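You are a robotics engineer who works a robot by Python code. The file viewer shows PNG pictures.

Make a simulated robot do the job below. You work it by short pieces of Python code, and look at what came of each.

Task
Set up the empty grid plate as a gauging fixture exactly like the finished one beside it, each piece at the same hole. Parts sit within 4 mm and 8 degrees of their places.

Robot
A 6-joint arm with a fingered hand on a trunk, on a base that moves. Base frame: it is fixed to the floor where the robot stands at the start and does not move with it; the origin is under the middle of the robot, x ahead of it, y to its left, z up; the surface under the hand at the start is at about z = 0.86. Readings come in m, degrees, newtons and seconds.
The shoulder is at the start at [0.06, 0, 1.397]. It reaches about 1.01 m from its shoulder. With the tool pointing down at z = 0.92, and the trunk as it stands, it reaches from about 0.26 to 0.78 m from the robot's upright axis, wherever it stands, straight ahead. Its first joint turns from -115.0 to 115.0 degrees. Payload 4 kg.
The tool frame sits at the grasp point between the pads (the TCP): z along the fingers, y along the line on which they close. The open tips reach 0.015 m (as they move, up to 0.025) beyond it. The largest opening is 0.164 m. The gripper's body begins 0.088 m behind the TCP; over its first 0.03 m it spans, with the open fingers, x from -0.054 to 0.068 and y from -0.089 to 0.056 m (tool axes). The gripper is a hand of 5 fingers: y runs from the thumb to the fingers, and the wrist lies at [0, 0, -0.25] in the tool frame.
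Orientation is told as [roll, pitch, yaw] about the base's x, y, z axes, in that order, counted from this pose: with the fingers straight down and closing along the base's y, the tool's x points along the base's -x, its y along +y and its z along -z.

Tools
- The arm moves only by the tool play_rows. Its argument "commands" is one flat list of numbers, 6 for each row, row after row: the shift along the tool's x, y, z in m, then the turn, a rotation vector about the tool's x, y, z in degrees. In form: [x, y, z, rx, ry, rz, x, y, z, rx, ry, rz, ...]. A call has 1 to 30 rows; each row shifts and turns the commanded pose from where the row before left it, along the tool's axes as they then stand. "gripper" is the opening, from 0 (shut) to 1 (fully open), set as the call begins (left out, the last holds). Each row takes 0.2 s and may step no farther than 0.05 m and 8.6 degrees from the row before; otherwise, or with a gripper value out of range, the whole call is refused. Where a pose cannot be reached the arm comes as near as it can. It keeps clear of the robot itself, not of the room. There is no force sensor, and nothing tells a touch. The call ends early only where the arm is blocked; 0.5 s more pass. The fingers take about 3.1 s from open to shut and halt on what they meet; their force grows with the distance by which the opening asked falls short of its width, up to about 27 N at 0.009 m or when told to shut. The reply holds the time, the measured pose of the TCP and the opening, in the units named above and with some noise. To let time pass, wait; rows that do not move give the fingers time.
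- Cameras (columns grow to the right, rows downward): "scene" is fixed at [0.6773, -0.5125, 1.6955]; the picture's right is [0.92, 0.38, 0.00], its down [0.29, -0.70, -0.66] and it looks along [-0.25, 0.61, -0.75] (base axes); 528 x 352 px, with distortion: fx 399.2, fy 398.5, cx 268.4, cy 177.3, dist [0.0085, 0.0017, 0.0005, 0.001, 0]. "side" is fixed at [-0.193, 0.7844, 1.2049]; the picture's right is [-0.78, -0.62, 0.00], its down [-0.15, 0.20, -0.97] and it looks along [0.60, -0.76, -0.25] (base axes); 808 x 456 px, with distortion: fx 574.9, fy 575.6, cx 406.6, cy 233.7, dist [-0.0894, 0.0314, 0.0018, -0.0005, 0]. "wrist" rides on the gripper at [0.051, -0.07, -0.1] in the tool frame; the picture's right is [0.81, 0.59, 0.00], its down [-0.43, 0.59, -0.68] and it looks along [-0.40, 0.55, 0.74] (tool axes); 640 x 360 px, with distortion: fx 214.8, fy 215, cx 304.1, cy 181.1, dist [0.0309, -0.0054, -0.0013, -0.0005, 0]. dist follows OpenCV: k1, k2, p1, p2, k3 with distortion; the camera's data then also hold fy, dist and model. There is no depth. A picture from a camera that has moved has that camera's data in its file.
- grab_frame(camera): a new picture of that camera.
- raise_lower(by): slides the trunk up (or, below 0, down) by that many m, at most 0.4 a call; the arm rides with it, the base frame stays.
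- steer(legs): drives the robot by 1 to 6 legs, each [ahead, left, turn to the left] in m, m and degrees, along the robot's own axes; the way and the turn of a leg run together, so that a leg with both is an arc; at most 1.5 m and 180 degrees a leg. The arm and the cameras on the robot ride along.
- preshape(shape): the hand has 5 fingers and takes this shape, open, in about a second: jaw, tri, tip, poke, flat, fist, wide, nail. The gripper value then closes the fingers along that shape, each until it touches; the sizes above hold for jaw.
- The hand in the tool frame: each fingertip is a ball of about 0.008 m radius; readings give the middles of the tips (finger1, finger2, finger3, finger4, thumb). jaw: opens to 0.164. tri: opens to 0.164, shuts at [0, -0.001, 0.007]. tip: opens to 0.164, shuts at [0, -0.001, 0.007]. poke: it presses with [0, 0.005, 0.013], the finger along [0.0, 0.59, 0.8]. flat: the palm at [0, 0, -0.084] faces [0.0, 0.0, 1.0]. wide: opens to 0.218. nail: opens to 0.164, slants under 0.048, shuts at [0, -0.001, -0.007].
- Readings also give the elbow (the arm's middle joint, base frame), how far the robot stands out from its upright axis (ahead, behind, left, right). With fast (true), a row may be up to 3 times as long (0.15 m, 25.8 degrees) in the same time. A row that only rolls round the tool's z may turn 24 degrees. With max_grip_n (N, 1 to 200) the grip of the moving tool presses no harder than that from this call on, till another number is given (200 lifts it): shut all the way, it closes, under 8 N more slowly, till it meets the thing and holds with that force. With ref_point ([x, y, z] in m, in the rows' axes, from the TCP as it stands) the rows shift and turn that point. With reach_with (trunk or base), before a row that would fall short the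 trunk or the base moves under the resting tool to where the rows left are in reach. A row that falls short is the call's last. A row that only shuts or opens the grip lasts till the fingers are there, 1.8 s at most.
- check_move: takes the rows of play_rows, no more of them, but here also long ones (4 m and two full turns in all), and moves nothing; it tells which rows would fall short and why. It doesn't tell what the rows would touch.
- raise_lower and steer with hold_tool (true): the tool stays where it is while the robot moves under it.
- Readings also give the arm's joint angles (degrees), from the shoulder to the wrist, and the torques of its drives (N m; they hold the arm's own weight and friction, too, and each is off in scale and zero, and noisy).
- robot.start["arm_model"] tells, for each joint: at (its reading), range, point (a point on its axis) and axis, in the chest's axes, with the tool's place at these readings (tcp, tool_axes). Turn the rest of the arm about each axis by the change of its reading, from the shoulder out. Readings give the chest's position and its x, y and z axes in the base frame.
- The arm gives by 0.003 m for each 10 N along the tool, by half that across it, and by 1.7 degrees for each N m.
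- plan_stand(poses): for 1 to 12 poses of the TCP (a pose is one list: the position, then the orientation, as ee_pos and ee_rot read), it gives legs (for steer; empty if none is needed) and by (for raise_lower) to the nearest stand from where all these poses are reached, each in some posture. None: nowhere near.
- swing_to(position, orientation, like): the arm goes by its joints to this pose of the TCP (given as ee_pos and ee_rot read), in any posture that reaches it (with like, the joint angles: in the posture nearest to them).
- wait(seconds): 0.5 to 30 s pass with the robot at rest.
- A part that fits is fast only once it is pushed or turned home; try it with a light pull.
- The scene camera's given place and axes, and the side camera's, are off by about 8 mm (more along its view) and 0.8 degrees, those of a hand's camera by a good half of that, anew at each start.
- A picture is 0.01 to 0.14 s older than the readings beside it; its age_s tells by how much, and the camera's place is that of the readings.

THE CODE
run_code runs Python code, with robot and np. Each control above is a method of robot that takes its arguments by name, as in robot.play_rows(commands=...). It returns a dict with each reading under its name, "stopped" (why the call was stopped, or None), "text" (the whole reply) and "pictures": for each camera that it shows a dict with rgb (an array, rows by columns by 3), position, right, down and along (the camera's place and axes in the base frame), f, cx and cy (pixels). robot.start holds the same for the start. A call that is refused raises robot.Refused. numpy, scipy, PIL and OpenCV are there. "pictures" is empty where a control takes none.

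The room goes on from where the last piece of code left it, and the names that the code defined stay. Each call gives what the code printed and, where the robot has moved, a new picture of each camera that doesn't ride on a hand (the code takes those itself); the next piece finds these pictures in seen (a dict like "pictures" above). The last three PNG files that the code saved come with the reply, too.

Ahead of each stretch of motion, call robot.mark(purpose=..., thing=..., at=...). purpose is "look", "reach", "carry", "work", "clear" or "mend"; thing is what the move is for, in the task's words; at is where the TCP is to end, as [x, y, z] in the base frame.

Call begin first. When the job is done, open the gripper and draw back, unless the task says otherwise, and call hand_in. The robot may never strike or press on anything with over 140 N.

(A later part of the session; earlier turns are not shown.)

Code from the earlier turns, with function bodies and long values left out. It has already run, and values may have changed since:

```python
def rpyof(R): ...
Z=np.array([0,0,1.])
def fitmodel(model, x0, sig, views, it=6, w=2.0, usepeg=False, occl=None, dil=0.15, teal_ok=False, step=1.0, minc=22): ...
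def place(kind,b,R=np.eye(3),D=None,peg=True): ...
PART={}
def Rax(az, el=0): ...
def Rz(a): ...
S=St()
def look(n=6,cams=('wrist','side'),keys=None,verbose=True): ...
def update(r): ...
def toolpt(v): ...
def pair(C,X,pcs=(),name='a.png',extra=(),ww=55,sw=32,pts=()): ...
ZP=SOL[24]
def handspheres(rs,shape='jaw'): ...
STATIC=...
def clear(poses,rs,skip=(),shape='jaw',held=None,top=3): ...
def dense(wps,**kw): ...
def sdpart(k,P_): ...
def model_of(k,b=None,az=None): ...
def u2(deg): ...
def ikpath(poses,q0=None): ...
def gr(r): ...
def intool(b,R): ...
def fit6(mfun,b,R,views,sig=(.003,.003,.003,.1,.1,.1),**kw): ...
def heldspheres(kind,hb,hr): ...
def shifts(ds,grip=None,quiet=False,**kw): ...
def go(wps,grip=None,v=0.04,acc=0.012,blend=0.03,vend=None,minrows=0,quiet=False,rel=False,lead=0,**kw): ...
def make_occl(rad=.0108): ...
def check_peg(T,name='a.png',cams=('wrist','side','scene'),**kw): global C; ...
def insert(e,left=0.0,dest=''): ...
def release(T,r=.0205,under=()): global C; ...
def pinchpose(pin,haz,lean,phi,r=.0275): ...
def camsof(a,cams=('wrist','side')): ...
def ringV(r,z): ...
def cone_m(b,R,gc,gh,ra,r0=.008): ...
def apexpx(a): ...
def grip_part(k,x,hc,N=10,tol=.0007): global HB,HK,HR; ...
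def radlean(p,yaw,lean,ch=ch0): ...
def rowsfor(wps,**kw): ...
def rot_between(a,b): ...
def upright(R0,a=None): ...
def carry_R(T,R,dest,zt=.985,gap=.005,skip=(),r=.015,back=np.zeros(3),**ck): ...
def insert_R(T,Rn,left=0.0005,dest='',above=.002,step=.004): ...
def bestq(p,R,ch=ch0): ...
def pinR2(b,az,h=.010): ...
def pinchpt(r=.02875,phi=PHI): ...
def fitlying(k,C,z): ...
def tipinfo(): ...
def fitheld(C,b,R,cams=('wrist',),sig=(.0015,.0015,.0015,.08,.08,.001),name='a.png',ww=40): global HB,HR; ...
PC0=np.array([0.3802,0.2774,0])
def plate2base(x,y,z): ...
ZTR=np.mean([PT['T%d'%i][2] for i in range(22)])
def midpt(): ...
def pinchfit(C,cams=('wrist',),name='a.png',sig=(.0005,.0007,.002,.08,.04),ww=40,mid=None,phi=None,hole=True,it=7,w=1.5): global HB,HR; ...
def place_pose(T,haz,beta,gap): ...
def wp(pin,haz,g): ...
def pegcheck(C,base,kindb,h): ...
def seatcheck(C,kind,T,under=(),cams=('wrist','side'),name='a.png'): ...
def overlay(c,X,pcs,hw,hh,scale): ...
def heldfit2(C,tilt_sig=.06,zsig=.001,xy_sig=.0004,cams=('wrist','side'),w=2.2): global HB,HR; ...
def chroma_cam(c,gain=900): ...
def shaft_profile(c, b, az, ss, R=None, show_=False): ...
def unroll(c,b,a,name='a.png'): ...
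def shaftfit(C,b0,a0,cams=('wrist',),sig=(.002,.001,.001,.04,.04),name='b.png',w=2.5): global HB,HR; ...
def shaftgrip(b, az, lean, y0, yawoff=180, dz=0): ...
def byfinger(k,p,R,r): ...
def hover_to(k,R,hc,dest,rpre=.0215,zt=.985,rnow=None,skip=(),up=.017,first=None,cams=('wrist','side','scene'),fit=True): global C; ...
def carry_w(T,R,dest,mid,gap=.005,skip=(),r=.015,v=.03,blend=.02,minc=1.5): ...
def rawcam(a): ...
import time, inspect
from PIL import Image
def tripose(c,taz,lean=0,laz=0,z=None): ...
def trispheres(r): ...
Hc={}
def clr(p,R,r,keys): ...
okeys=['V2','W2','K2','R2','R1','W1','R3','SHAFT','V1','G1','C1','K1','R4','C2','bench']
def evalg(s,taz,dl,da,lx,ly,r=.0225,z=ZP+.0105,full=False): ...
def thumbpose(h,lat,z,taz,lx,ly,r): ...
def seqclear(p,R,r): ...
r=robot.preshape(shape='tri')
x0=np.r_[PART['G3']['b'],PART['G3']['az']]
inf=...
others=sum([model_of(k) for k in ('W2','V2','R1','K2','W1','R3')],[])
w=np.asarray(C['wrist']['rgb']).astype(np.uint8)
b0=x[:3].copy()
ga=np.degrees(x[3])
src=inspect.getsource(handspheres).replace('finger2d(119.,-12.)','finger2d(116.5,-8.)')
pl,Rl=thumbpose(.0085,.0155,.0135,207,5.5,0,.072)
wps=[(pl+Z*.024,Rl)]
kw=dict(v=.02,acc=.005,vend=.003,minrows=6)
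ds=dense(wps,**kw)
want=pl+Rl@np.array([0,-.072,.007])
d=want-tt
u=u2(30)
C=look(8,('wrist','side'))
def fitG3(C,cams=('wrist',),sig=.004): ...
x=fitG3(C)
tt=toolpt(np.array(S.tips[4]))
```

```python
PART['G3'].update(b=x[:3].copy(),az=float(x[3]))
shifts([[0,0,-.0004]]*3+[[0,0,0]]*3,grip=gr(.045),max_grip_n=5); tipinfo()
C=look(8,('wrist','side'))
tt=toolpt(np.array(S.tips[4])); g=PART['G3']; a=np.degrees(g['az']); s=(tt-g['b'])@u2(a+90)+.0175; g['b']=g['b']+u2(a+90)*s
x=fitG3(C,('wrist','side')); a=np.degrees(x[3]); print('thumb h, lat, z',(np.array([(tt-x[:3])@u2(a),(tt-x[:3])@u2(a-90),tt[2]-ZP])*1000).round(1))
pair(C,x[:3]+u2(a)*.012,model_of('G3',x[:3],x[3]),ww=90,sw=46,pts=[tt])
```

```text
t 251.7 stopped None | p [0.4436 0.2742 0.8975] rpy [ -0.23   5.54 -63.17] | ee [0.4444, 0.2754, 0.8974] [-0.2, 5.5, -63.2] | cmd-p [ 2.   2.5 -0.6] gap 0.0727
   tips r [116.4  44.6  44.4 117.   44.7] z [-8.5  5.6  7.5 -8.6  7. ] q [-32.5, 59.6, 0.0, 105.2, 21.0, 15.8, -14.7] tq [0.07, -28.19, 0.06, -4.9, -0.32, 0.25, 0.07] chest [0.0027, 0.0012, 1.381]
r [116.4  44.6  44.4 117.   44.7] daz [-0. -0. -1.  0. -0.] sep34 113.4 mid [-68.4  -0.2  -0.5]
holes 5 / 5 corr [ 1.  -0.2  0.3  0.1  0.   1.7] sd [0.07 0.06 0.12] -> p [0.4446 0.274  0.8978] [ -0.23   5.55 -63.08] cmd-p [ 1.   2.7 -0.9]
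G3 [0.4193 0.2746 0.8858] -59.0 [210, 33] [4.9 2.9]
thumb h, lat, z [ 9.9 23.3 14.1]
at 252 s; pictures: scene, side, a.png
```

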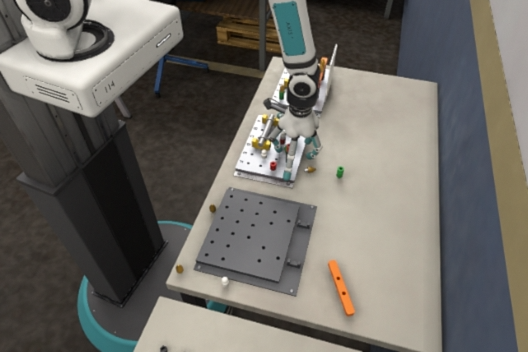

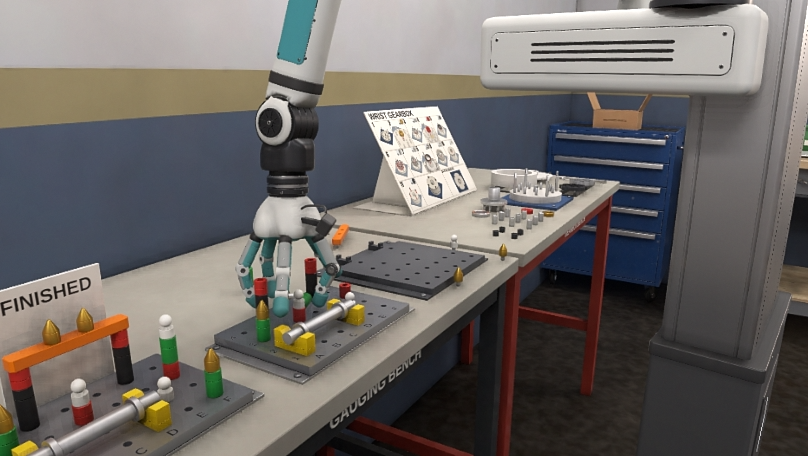

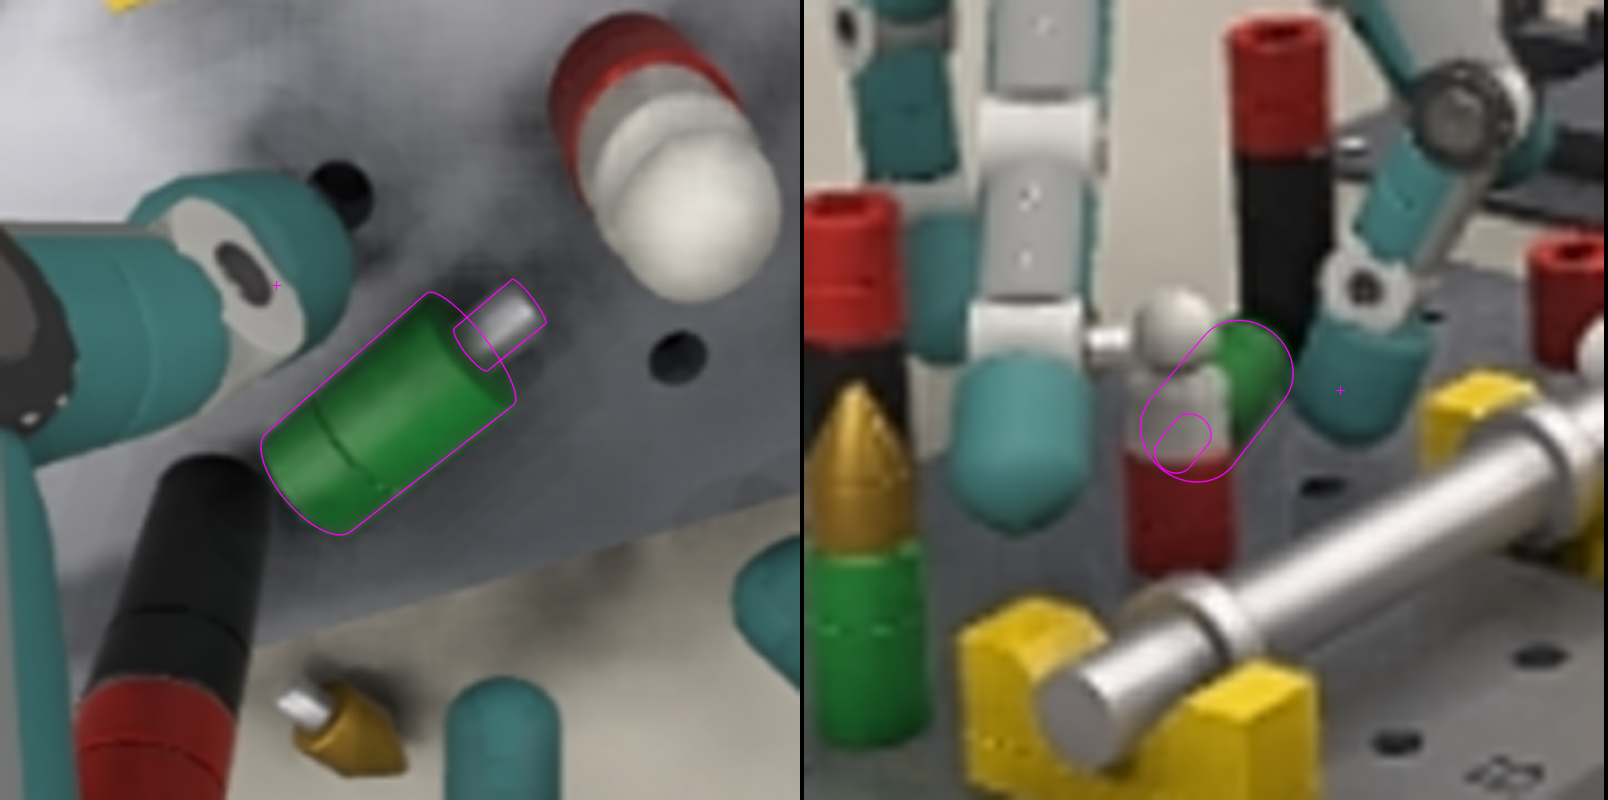

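```python
PART['G3'].update(b=x[:3].copy(),az=float(x[3])); ga=np.degrees(x[3]); gc=x[:3]+u2(ga)*.0148
for taz,lx in((208,7),(210,8),(206,7)):
  for dl in (.002,.008):
    pg,Rg=tripose(gc+u2(ga+90)*dl,taz,lx,ga,ZP+.0108); o=clr(pg,Rg,.023,okeys+['G3','plate']); print(taz,lx,dl,sorted([(float(v[0]),k,v[1]) for k,v in o.items()])[:6])
```

```text
208 7 0.002 [(-0.6, 'plate', 'f3.2'), (2.1, 'SHAFT', 'f1.2'), (2.3, 'G3', 'f3.2'), (10.5, 'V1', 'f1.2'), (11.1, 'V2', 'f5.2'), (11.9, 'K2', 'f3.2')]
208 7 0.008 [(-2.2, 'G3', 'f5.2'), (-0.6, 'plate', 'f3.2'), (4.5, 'SHAFT', 'f1.2'), (9.1, 'V1', 'f1.2'), (15.1, 'V2', 'f5.2'), (15.2, 'bench', 'f3.2')]
210 8 0.002 [(-0.7, 'plate', 'f3.2'), (2.8, 'G3', 'f3.2'), (3.9, 'SHAFT', 'f1.2'), (12.4, 'V2', 'f5.2'), (12.7, 'K2', 'f3.2'), (13.9, 'V1', 'f1.2')]
210 8 0.008 [(-2.2, 'G3', 'f5.2'), (-0.7, 'plate', 'f3.2'), (5.0, 'SHAFT', 'f1.2'), (12.4, 'V1', 'f1.2'), (15.0, 'bench', 'f3.2'), (16.2, 'V2', 'f5.2')]
206 7 0.002 [(-0.6, 'plate', 'f3.2'), (1.8, 'G3', 'f3.2'), (3.2, 'SHAFT', 'f1.2'), (9.2, 'V1', 'f1.2'), (10.0, 'V2', 'f5.2'), (11.1, 'K2', 'f3.2')]
206 7 0.008 [(-2.2, 'G3', 'f5.2'), (-0.6, 'plate', 'f3.2'), (6.6, 'SHAFT', 'f1.2'), (8.0, 'V1', 'f1.2'), (14.2, 'V2', 'f5.2'), (15.1, 'bench', 'f3.2')]
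at 252 s; pictures: none, as the robot has not moved
```

```python
pg,Rg=tripose(gc+u2(ga+90)*.007,208,7.5,ga,ZP+.0112)
go([(pg,Rg)],grip=gr(.0255),v=.004,acc=.002,minrows=6,rel=True,max_grip_n=5); tipinfo()
C=look(8,('wrist','side'))
def tipsrel(x):
    a=np.degrees(x[3])
    for i in (1,2,4):
        tt=toolpt(np.array(S.tips[i])); print('f',i+1,'h, lat, z',(np.array([(tt-x[:3])@u2(a),(tt-x[:3])@u2(a+90),tt[2]-ZP])*1000).round(1))
PART['G3']['b']=PART['G3']['b']+u2(ga+90)*.002
x=fitG3(C,('wrist','side')); tipsrel(x)
pair(C,x[:3]+u2(ga)*.012,model_of('G3',x[:3],x[3]),ww=70,sw=46)
```

```text
t 253.4 stopped None | p [0.4332 0.2653 0.8947] rpy [ -0.46   7.6  -62.24] | ee [0.4332, 0.2654, 0.894] [-0.5, 7.6, -62.2] | cmd-p [ 1.3  2.1 -0.4] gap 0.0356
   tips r [113.3  23.5  22.4 112.5  20.5] z [-7.1  4.6  4.9 -5.1  5.6] q [-31.2, 59.4, 0.0, 107.3, 30.6, 15.1, -26.3] tq [0.29, -26.94, 0.11, -4.35, -0.33, 0.43, 0.03] chest [0.0027, 0.0011, 1.3809]
r [113.3  23.5  22.4 112.5  20.5] daz [-0. -1.  0. -0. -0.] sep34 108.1 mid [-60.1  -8.3  -0.1]
holes 6 / 6 corr [ 0.3 -0.   0.4 -0.5 -0.6  0.2] sd [0.05 0.05 0.09] -> p [0.4335 0.2653 0.895 ] [ -0.45   7.56 -62.22] cmd-p [ 0.9  2.1 -0.8]
G3 [0.4353 0.2769 0.8719] -61.4 [135, 0] [14.3  1.2]
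f 2 h, lat, z [-5.3 11.7 15.3]
f 3 h, lat, z [21.9 10.7 11.4]
f 5 h, lat, z [  8.4 -27.7  12.7]
at 253 s; pictures: scene, side, a.png
```

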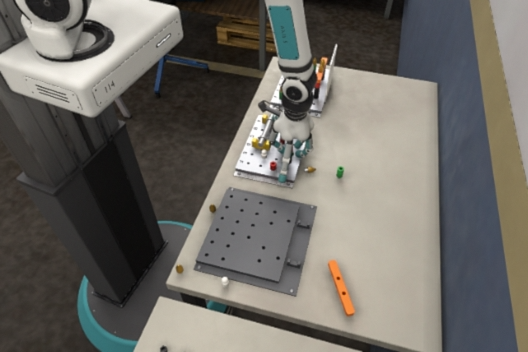

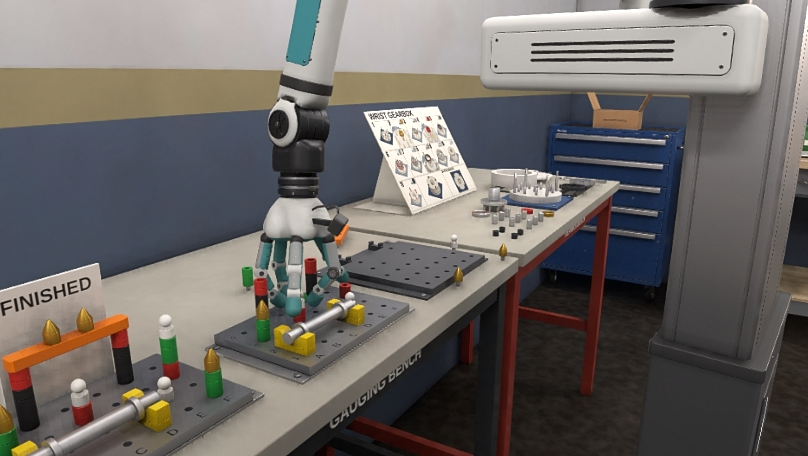

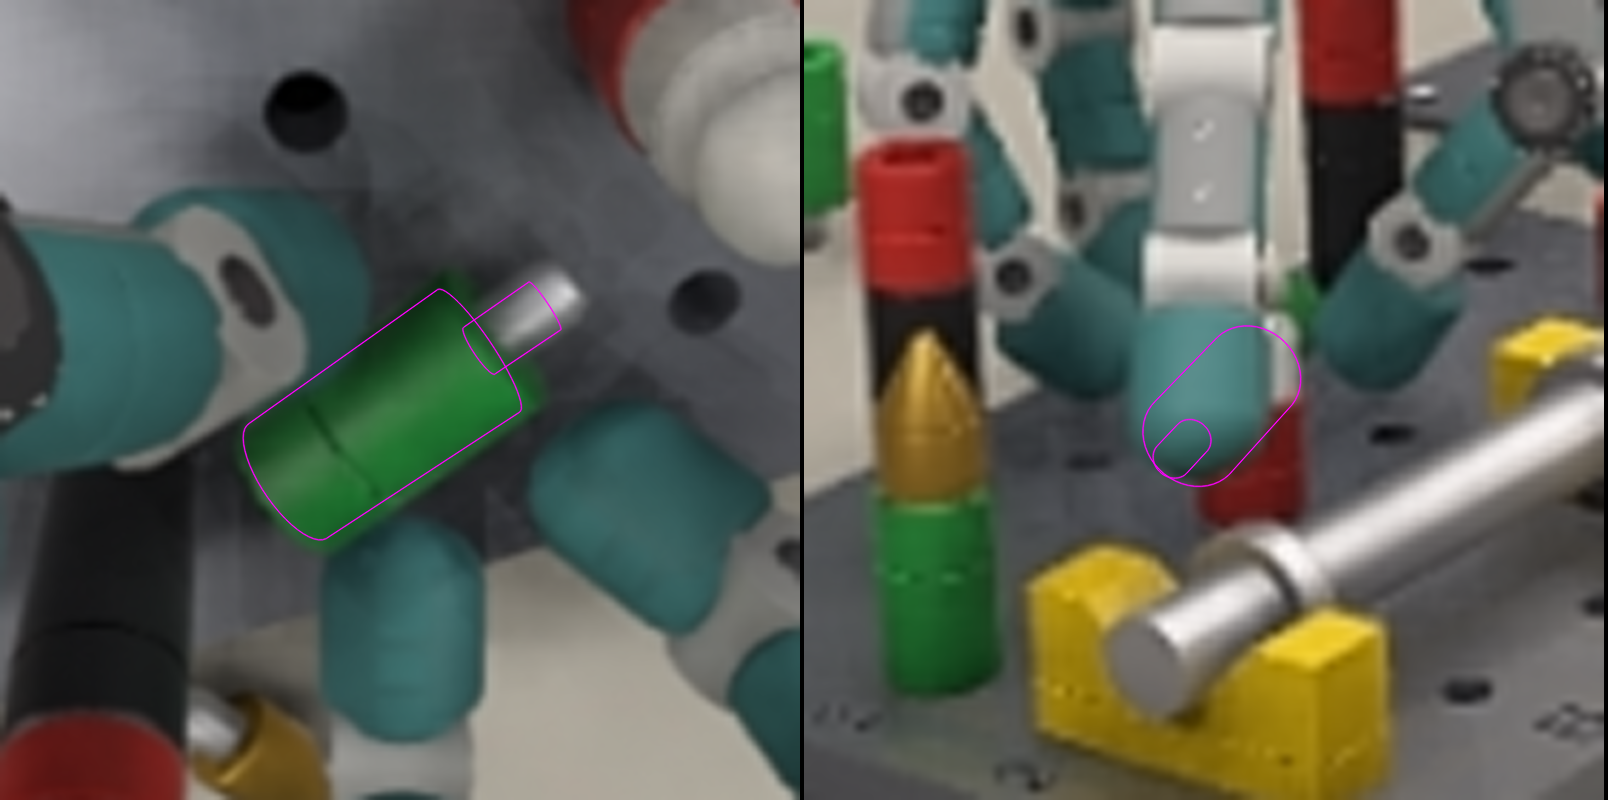

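```python
def fitG3(C,cams=('wrist',),sig=.004,z=None,k='G3'):
    z=ZP+.0089 if z is None else z
    x0=np.r_[PART[k]['b'][:2],PART[k]['az']]
    y,inf=fitmodel(lambda y:model_of(k,np.r_[y[:2],z],y[2]),x0,[sig,sig,.1],[C[c] for c in cams],w=2.5,step=.7,it=12,teal_ok=True,occl=make_occl(),minc=18)
    x=np.r_[y[:2],z,y[2]]; print(k,x[:3].round(4),np.degrees(x[3]).round(1),inf['n'],((y-x0)[:2]*1000).round(1)); return x
C=look(8,('wrist','side'))
PART['G3']['b']=np.r_[.426,.2785,ZP+.0089]
x=fitG3(C); tipsrel(x)
pair(C,x[:3]+u2(ga)*.012,model_of('G3',x[:3],x[3]),ww=70,sw=46,pts=[toolpt(np.array(t)) for t in S.tips[[1,2,4]]])
rr=robot.grab_frame(camera='wrist'); print({k:v for k,v in rr.items() if k not in('pictures','text')})
```

```text
holes 6 / 6 corr [ 0.3  0.   0.4 -0.5 -0.6  0.2] sd [0.05 0.05 0.09] -> p [0.4335 0.2653 0.895 ] [ -0.45   7.56 -62.22] cmd-p [ 0.9  2.1 -0.8]
G3 [0.4247 0.278  0.8858] -59.9 [173] [-1.3 -0.5]
f 2 h, lat, z [ 1.3 20.5 15.3]
f 3 h, lat, z [28.5 18.8 11.4]
f 5 h, lat, z [ 13.9 -19.3  12.7]
{'stopped': None, 'taken': ''}
at 253 s; pictures: a.png
```

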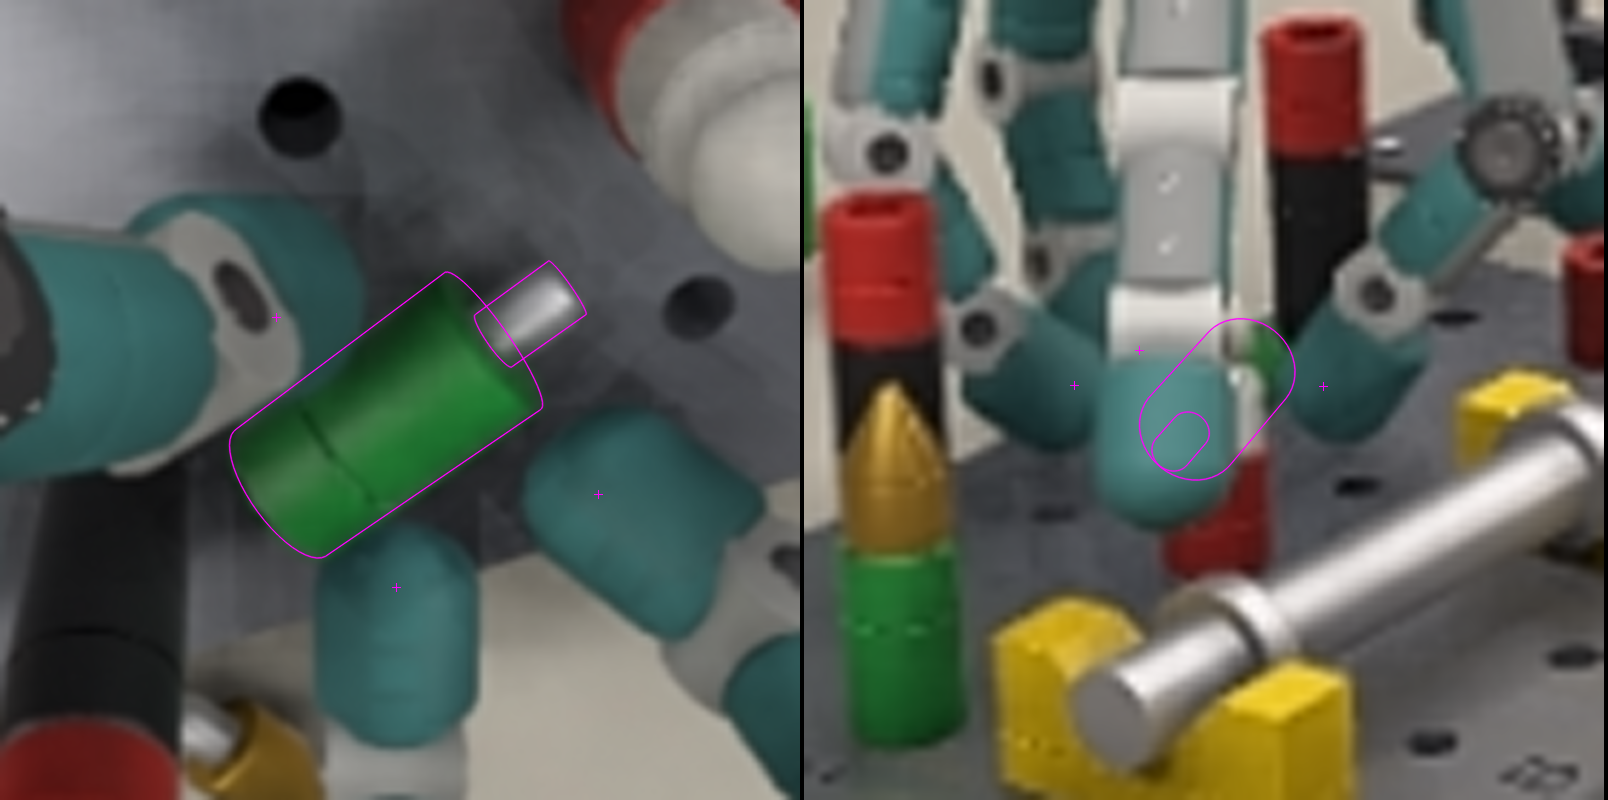

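```python
PART['G3'].update(b=x[:3].copy(),az=float(x[3])); HK='G3'
print(sdpart('SHAFT',toolpt(np.array(S.tips[0]))[None])-.0095)
shifts([[0,0,-.0016],[0,0,0]],quiet=True)
shifts([[0,0,0]]*2,grip=0.0,max_grip_n=6); tipinfo()
C=look(8,('wrist','side'))
b,R,inf=fit6(lambda b,R:place('green',b,R),x[:3],Rax(x[3]),[C['wrist']],sig=(.003,.003,.0005,.05,.05,.08),w=2,it=9,step=.7,teal_ok=True,occl=make_occl(),minc=16)
print(b.round(4),R[:,2].round(3),inf['n']); x=np.r_[b,np.arctan2(R[1,2],R[0,2])]; tipsrel(x)
pair(C,b+R[:,2]*.012,place('green',b,R),ww=70,sw=46,pts=[toolpt(np.array(t)) for t in S.tips[[1,2,4]]])
```

```text
[0.00658905]
t 255.6 stopped None | p [0.4316 0.2646 0.8936] rpy [ -0.41   7.58 -62.29] | ee [0.4315, 0.2654, 0.8927] [-0.4, 7.6, -62.3] | cmd-p [ 2.8  2.8 -0.9] gap 0.0177
   tips r [112.6  15.2  14.9 113.   17.2] z [-6.7  5.7  5.5 -6.2  6. ] q [-31.2, 59.6, 0.0, 107.3, 30.8, 15.0, -26.5] tq [0.08, -26.75, -0.24, -4.34, -0.32, 0.4, 0.02] chest [0.0027, 0.0012, 1.3809]
r [112.6  15.2  14.9 113.   17.2] daz [ 0.  1. -4.  0.  1.] sep34 111.1 mid [-57.5 -11.5  -0.4]
holes 6 / 6 corr [ 1.5  0.5  0.2 -0.2  0.1  1.1] sd [0.05 0.06 0.09] -> p [0.4331 0.2651 0.8938] [ -0.42   7.57 -62.23] cmd-p [ 1.3  2.3 -1.1]
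[0.4309 0.2761 0.8763] [ 0.483 -0.875  0.013] [80]
f 2 h, lat, z [ 1.4  9.2 12.3]
f 3 h, lat, z [17.9  9.2 10.3]
f 5 h, lat, z [  9.3 -20.6  11.1]
at 256 s; pictures: scene, side, a.png
```

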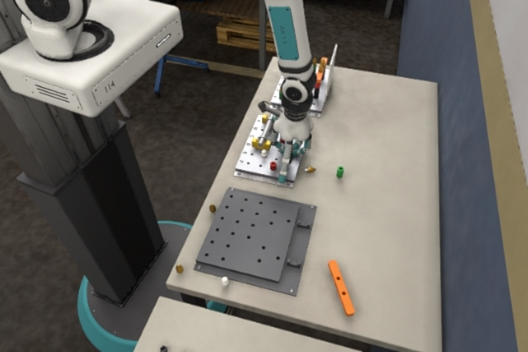

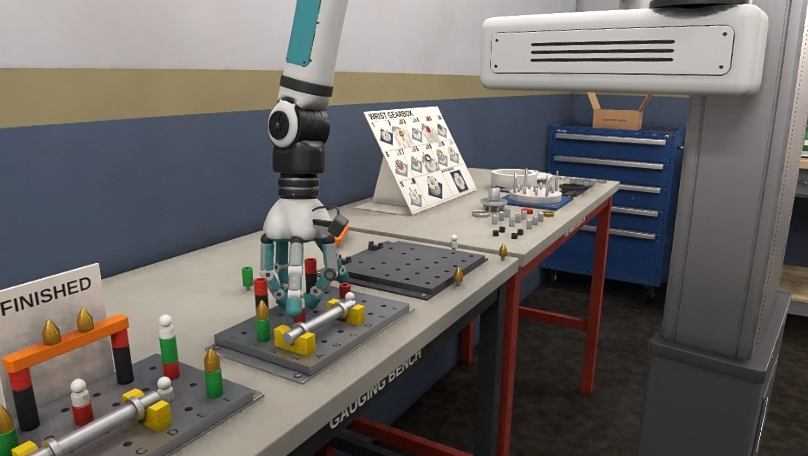

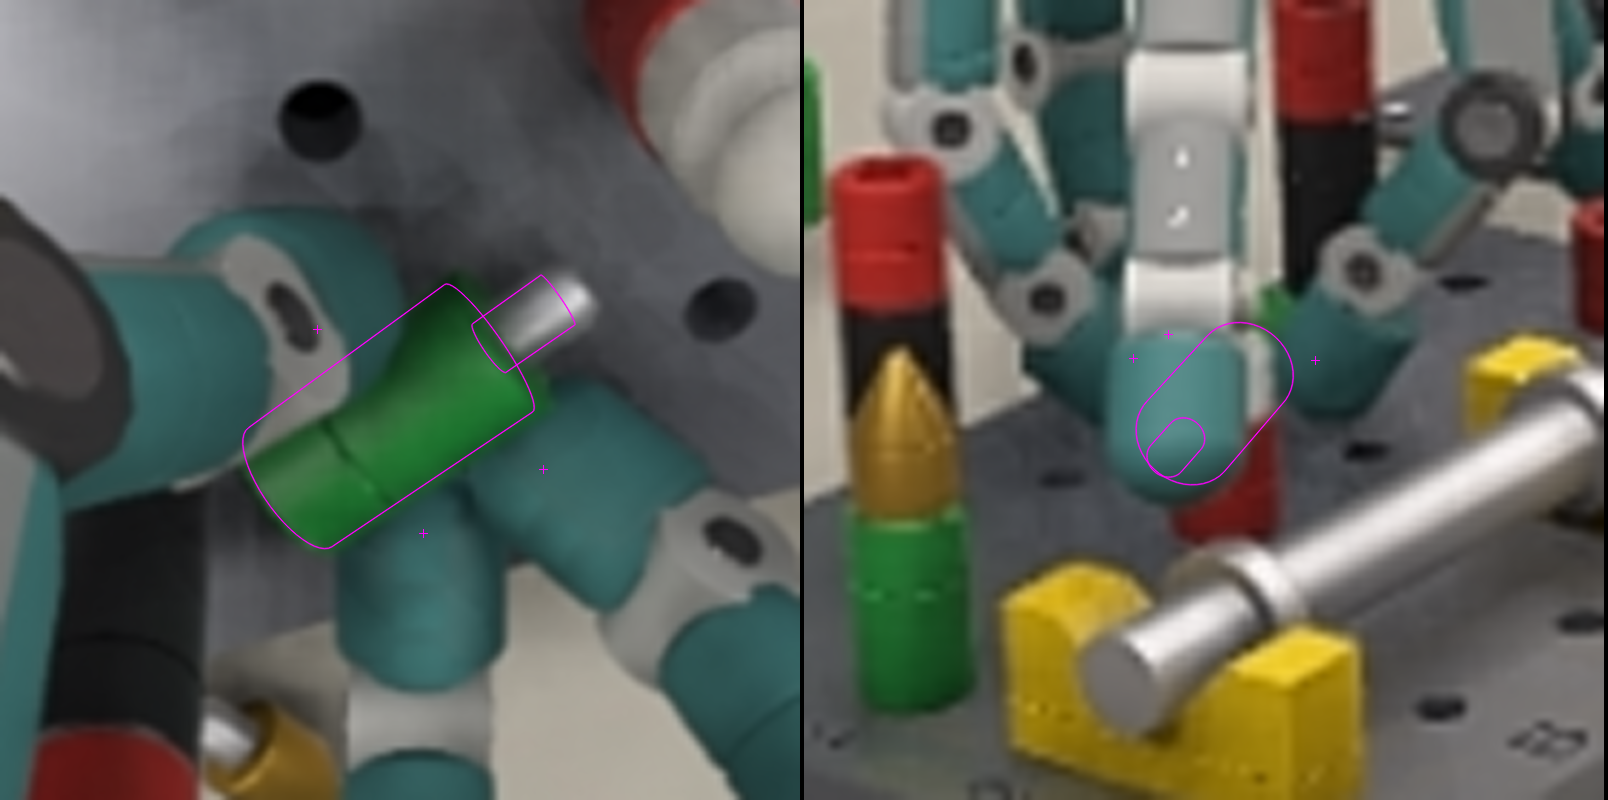

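```python
x=fitG3(C); tipsrel(x); PART['G3'].update(b=x[:3].copy(),az=float(x[3]))
HB,HR=intool(x[:3],Rax(x[3])); print(HB.round(4),HR[:,2].round(3))
# tray outline in plate coordinates
xs=np.arange(-.12,.16,.002); ys=np.arange(-.45,-.10,.001)
for k in ('tray','traybase','cradle1','cradle2','plate','flange'):
    G=np.array([[plate2base(a,b_,0)[:2] for a in xs] for b_ in ys]); zz=[]
    for z in np.arange(.8615,.92,.001):
        m_=(STATIC[k](np.c_[G.reshape(-1,2),np.full(G.shape[0]*G.shape[1],z)])<0).reshape(G.shape[:2])
        if m_.any(): zz.append(z); mm=m_
    if zz: print(k,'top',round(max(zz),4),'x',xs[mm.any(0)][[0,-1]].round(3),'y',ys[mm.any(1)][[0,-1]].round(3), 'ymax at x=.088/0.04/0',[ys[mm[:,i]].max().round(3) if mm[:,i].any() else None for i in (104,80,60)])
print(plate2base(.088,-.2075,0),PC0)
```

```text
G3 [0.4242 0.2775 0.8858] -62.4 [139] [-0.4 -0.5]
f 2 h, lat, z [ 5.6 14.4 12.3]
f 3 h, lat, z [22.  14.8 10.3]
f 5 h, lat, z [ 14.1 -15.1  11.1]
[ 0.0139 -0.002   0.0099] [-0.991 -0.004 -0.132]
tray top 0.8755 x [-0.08   0.116] y [-0.415 -0.194] ymax at x=.088/0.04/0 [np.float64(-0.194), np.float64(-0.194), np.float64(-0.194)]
traybase top 0.8635 x [-0.082  0.158] y [-0.433 -0.178] ymax at x=.088/0.04/0 [np.float64(-0.178), np.float64(-0.178), np.float64(-0.178)]
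cradle1 top 0.8805 x [0.12  0.156] y [-0.245 -0.231] ymax at x=.088/0.04/0 [None, None, None]
cradle2 top 0.8805 x [0.12  0.156] y [-0.36  -0.346] ymax at x=.088/0.04/0 [None, None, None]
plate top 0.8765 x [-0.084  0.082] y [-0.118 -0.101] ymax at x=.088/0.04/0 [None, np.float64(-0.101), np.float64(-0.101)]
flange top 0.8635 x [-0.084  0.082] y [-0.134 -0.101] ymax at x=.088/0.04/0 [None, np.float64(-0.101), np.float64(-0.101)]
[0.49642066 0.08428602 0.        ] [0.3802 0.2774 0.    ]
at 256 s; pictures: none, as the robot has not moved
```

```python
Bs=plate2base(.080,-.2235,ZTR+.0089); azs=np.radians(95.)
def setpose(b,az):
    # hand pose that lays the held part level at b, az (keeps the hand's roll about the part's axis)
    a0=S.R@HR[:,2]; d=az-np.arctan2(a0[1],a0[0]); R=Rz(d)@S.R; R=rot_between(R@HR[:,2],u2(np.degrees(az)))@R
    return b-R@HB,R
ps,Rs=setpose(Bs,azs); print(ps,rpyof(Rs))
robot.mark(purpose='mend',thing='fallen green standoff, to a spot for regripping',at=[float(a) for a in ps])
shifts([[0,0,.003],[0,0,.005],[0,0,.006]]); tipinfo()
C=look(8,('wrist','side'))
b,R=toolpt(HB),S.R@HR
pair(C,b+R[:,2]*.012,place('green',b,R),ww=70,sw=46)
```

```text
[0.48732572 0.08216977 0.89291932] [-0.42161532  7.5668437  95.19493214]
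t 256.6 stopped None | p [0.4323 0.2657 0.9069] rpy [ -0.39   7.58 -62.33] | ee [0.4329, 0.2671, 0.9063] [-0.4, 7.6, -62.3] | cmd-p [ 2.1  1.8 -0.3] gap 0.0166
   tips r [95.9 15.2 15.3 93.4 16.8] z [4.4 5.7 6.  3.7 7.1] q [-31.2, 57.5, 0.0, 108.6, 29.5, 15.7, -25.1] tq [0.28, -26.72, -0.27, -4.51, -0.4, 0.49, 0.14] chest [0.0025, 0.0011, 1.381]
r [95.9 15.2 15.3 93.4 16.8] daz [ 0.  1. -0. -0.  0.] sep34 89.9 mid [-49.   -8.1   4.8]
holes 9 / 9 corr [ 0.6 -0.8  0.2 -0.5  0.   1.5] sd [0.05 0.05 0.1 ] -> p [0.433  0.2649 0.9071] [ -0.4    7.55 -62.25] cmd-p [ 1.5  2.5 -0.5]
at 257 s; pictures: scene, side, a.png
```

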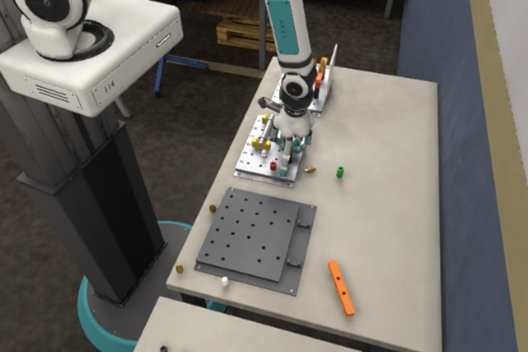

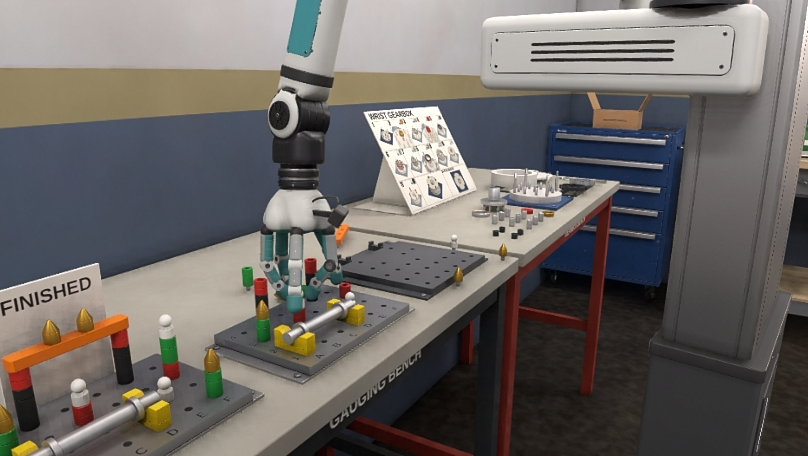

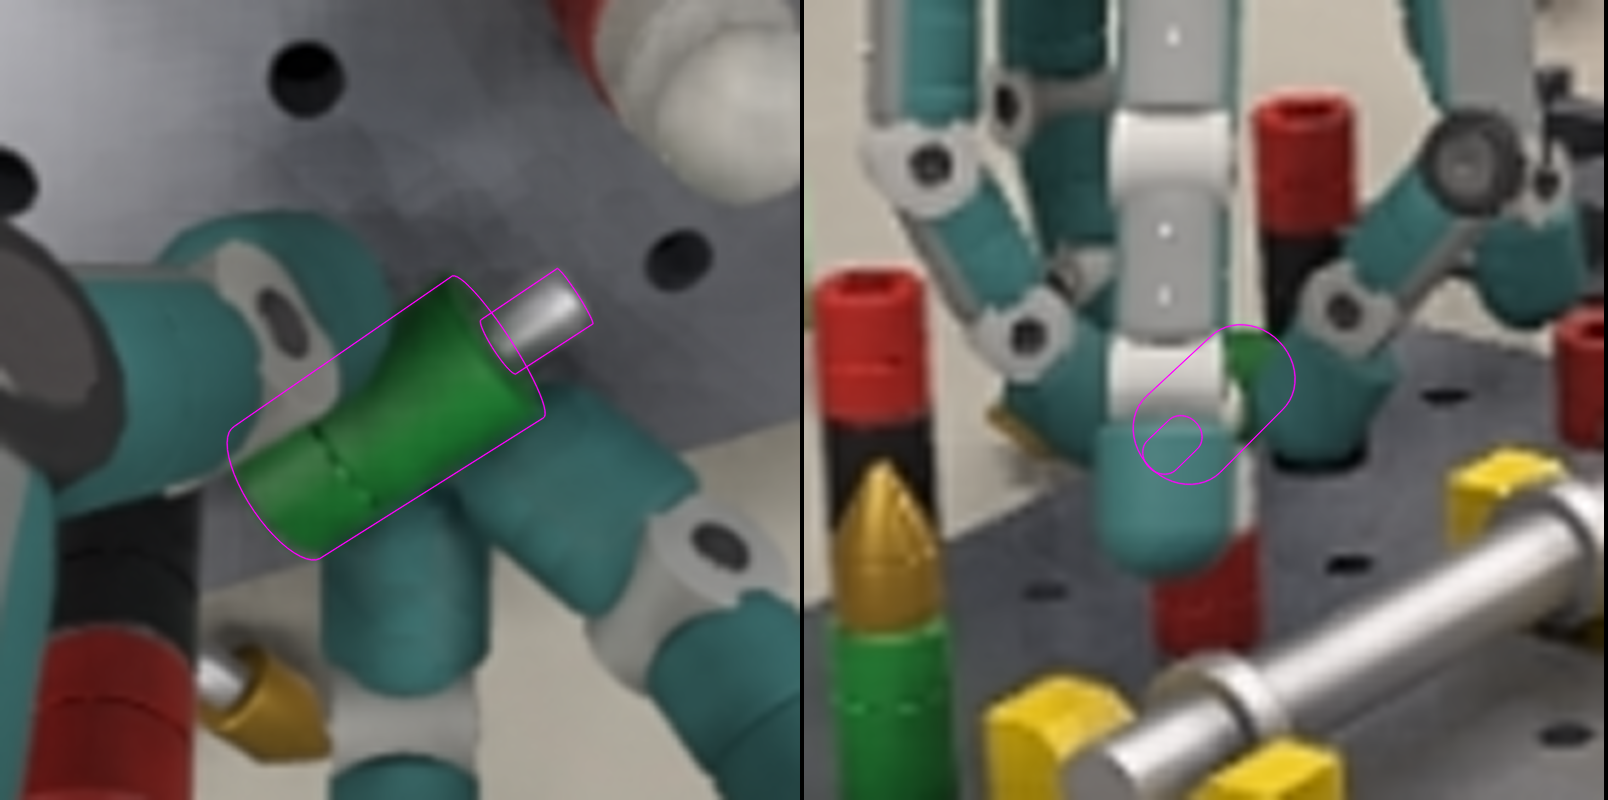

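```python
t=robot.check_move(commands=[0.]*6)['text']; print(t)
import re,ast
tp=np.array(ast.literal_eval(t.split('(base frame): ')[1].split('\n')[0])); print(((tp-S.p)@S.R*1000).round(0))
def tri_r(r,rs): return np.array([rs,r,r,rs,r])
Hh=heldspheres('green',HB,HR)
Rm=Rz(np.radians(78))@S.R
wps=[(np.r_[S.p[:2],.975],S.R),(np.array([.462,.175,.985]),Rm),(ps+Z*.05,Rs),(ps+Z*.005,Rs)]; kw=dict(v=.035,acc=.008,vend=.003,blend=.022)
ds=dense(wps,**kw)
for rs in (.115,.09,.07): print(rs,clear(ds,tri_r(.016,rs),skip=['G3'],held=Hh,top=5))
Q=ikpath(ds); print(Q[::12].round(1),Q[-1].round(1),Q[:,-1].max())
rows,_=rowsfor(wps,**kw); print(len(rows)//6, robot.check_move(commands=rows[:180])['text'][:200])
```

```text
every row is in reach
fingertips at the last pose, as now bent (base frame): [[0.364, 0.331, 0.914], [0.44, 0.278, 0.901], [0.447, 0.264, 0.899], [0.449, 0.174, 0.89], [0.418, 0.258, 0.899]]
[[ 91. -30.   5.]
 [  7.  12.   7.]
 [ -8.  12.   7.]
 [-89. -28.   6.]
 [ -0. -16.   8.]]
0.115 [(3.6, 'tray', 'f3.2', 111), (6.7, 'K2', 'held', 0), (6.7, 'R2', 'held', 10), (13.4, 'plate', 'f4.2', 0), (13.6, 'SHAFT', 'f1.2', 0)]
0.09 [(3.6, 'tray', 'f3.2', 111), (4.5, 'plate', 'f4.2', 0), (6.7, 'K2', 'held', 0), (6.7, 'R2', 'held', 10), (9.1, 'bench', 'f4.2', 111)]
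0.07 [(3.6, 'tray', 'f3.2', 111), (4.6, 'W1', 'f1.2', 0), (6.7, 'K2', 'held', 0), (6.7, 'R2', 'held', 10), (6.9, 'plate', 'f4.2', 0)]
[[ -31.3   57.3  108.4   28.4   16.1  -23.8    0. ]
 [ -31.2   49.8  112.3   23.4   19.4  -19.3    0. ]
 [ -28.6   47.4  112.5   17.4   24.   -35.3    0. ]
 [ -26.1   47.4  111.5   11.    27.2  -55.5    0. ]
 [ -24.1   47.2  111.1    4.2   29.1  -75.1    0. ]
 [ -22.2   47.8  111.3   -2.7   28.4  -94.4    0. ]
 [ -20.3   49.1  112.   -10.3   25.4 -113.1    0. ]
 [ -17.8   50.2  113.3  -18.9   21.1 -131.     0. ]
 [ -15.4   52.5  113.7  -27.2   16.6 -142.6    0. ]
 [ -15.3   57.8  110.8  -31.8   14.4 -138.9    0. ]] [ -15.3   58.1  110.6  -32.    14.3 -138.6    0. ] 1.3726330187210452e-11
28 every row is in reach
fingertips at the last pose, as now bent (base frame): [[0.525, -0.005, 0.905], [0.476, 0.072, 0.892], [0.474, 0.088, 0.89], [0.508, 0.172, 0.882], [0.504, 0.083, 0.89]]
at 257 s; pictures: scene, side
```

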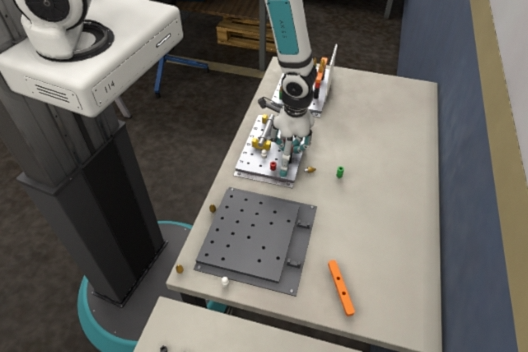

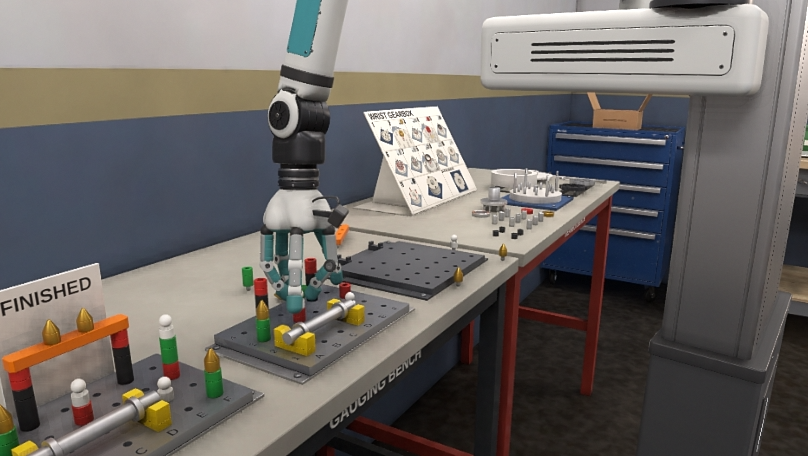

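```python
go(wps,**kw); tipinfo()
C=look(8,('wrist','side','scene'))
b,R=toolpt(HB),S.R@HR; print(b.round(4),R[:,2].round(3),'above',round((b[2]-ZTR-.0089)*1000,1))
edge=np.array([plate2base(a,-.194,ZTR) for a in np.linspace(.04,.116,10)])
pair(C,b+R[:,2]*.012,place('green',b,R),ww=70,sw=36,pts=list(edge))
```

```text
t 262.6 stopped None | p [0.4874 0.0817 0.8976] rpy [-0.47  7.5  94.97] | ee [0.4885, 0.0814, 0.8969] [-0.5, 7.5, 95.0] | cmd-p [ 0.7  3.  -0.3] gap 0.0166
   tips r [93.3 15.1 15.4 93.3 16.8] z [4.6 7.1 5.9 5.3 7.1] q [-15.0, 58.0, 0.0, 110.9, -32.6, 13.9, -138.2] tq [-0.18, -27.12, -0.08, -3.98, -0.42, 0.17, 0.12] chest [0.0024, 0.0017, 1.3817]
r [93.3 15.1 15.4 93.3 16.8] daz [-0. -3.  1.  0.  0.] sep34 89.5 mid [-49.   -8.4   5.6]
holes 6 / 8 corr [-0.5  0.  -0.   0.1  0.7  0.1] sd [0.1  0.06 0.18] -> p [0.487  0.0818 0.8976] [-0.43  7.49 94.99] cmd-p [ 1.2  2.9 -0.3]
[0.4903 0.0669 0.8896] [-0.084  0.997  0.001] above 4.6
at 263 s; pictures: scene, side, a.png
```

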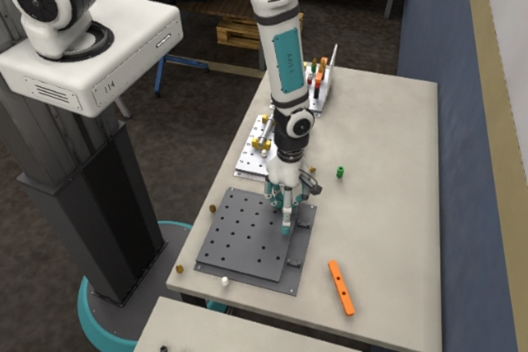

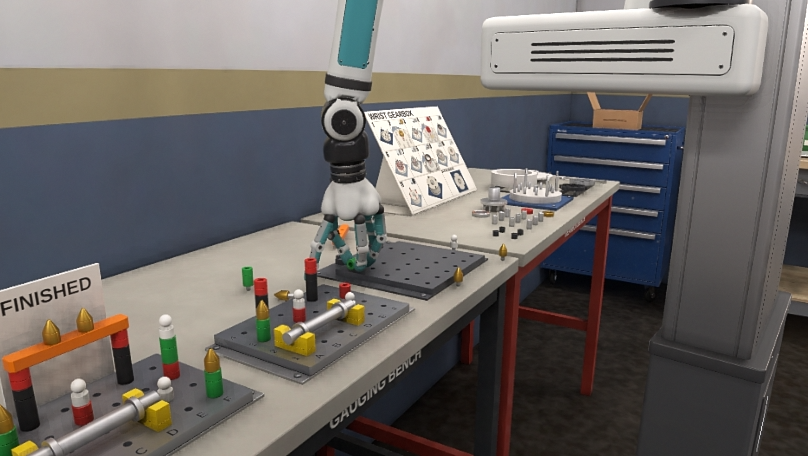

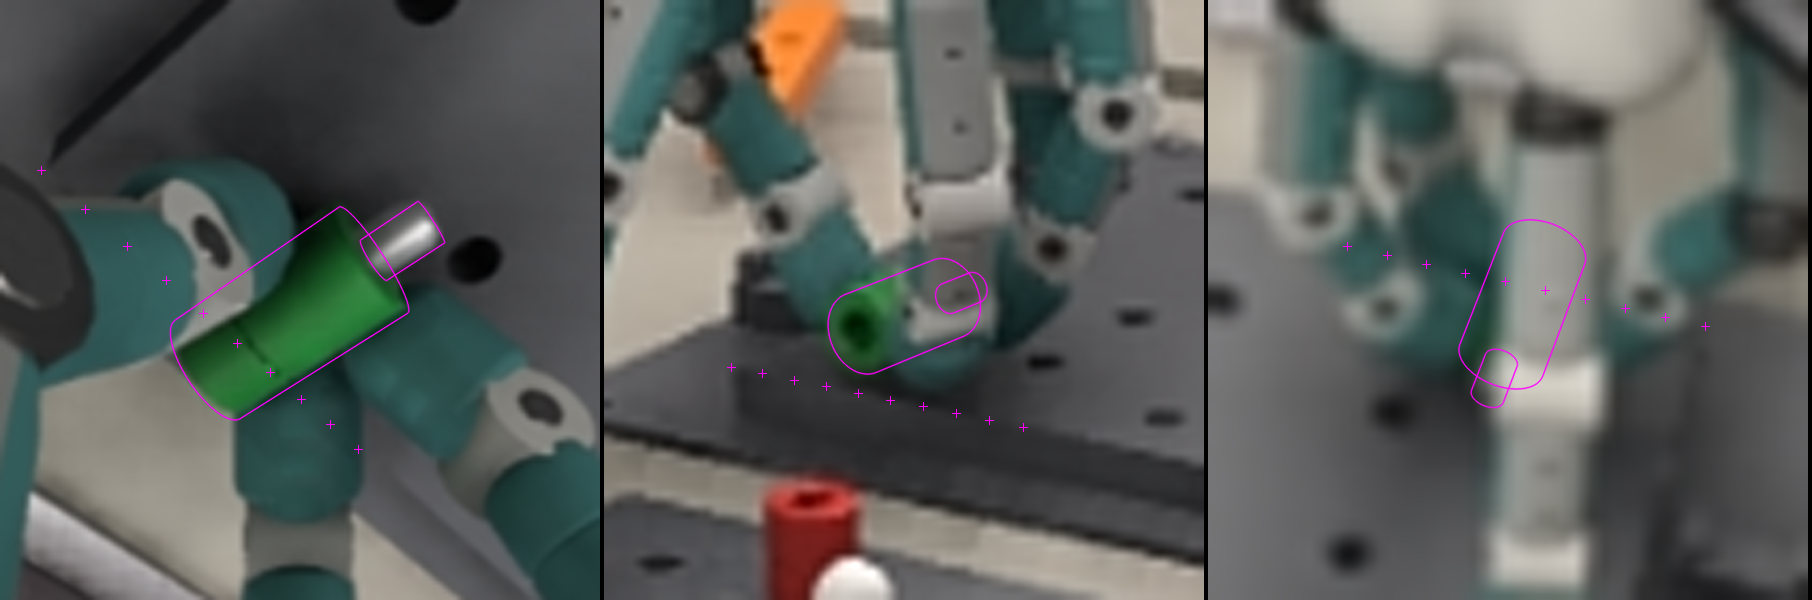

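```python
shifts([[0,0,-.0028],[0,0,-.0018],[0,0,0]],quiet=True)
shifts([[0,0,0]]*3,grip=gr(.026),max_grip_n=3); tipinfo()
C=look(8,('wrist','side'))
PART['G3'].update(b=toolpt(HB),az=float(azs)); x=fitG3(C,z=ZTR+.0089); tipsrel(x)
pair(C,x[:3]+u2(95)*.012,model_of('G3',x[:3],x[3]),ww=70,sw=36,pts=list(edge))
```

```text
t 265.4 stopped None | p [0.4867 0.0818 0.8939] rpy [-0.51  7.51 94.95] | ee [0.4868, 0.0827, 0.8936] [-0.5, 7.5, 95.0] | cmd-p [ 1.4  2.9 -1.2] gap 0.0358
   tips r [115.3  25.8  25.  117.7  25.9] z [ -8.1   6.7   5.7 -11.1   5.8] q [-15.1, 58.7, 0.0, 110.6, -33.2, 13.6, -137.4] tq [-0.15, -26.99, -0.23, -3.81, -0.41, 0.28, 0.06] chest [0.0024, 0.0017, 1.3817]
r [115.3  25.8  25.  117.7  25.9] daz [-0.  2.  1. -0. -1.] sep34 113.1 mid [-63.7  -7.9  -2.7]
holes 5 / 6 corr [ 0.2  0.8 -0.2 -0.2  0.8  1.4] sd [0.11 0.06 0.23] -> p [0.4869 0.0826 0.8937] [-0.46  7.52 95.03] cmd-p [ 1.2  2.1 -1. ]
G3 [0.4927 0.0684 0.885 ] 94.6 [162] [2.4 0.7]
f 2 h, lat, z [-0.8 25.9 11.8]
f 3 h, lat, z [28.8 24.6  9. ]
f 5 h, lat, z [ 14.6 -21.3  11.1]
at 265 s; pictures: scene, side, a.png
```

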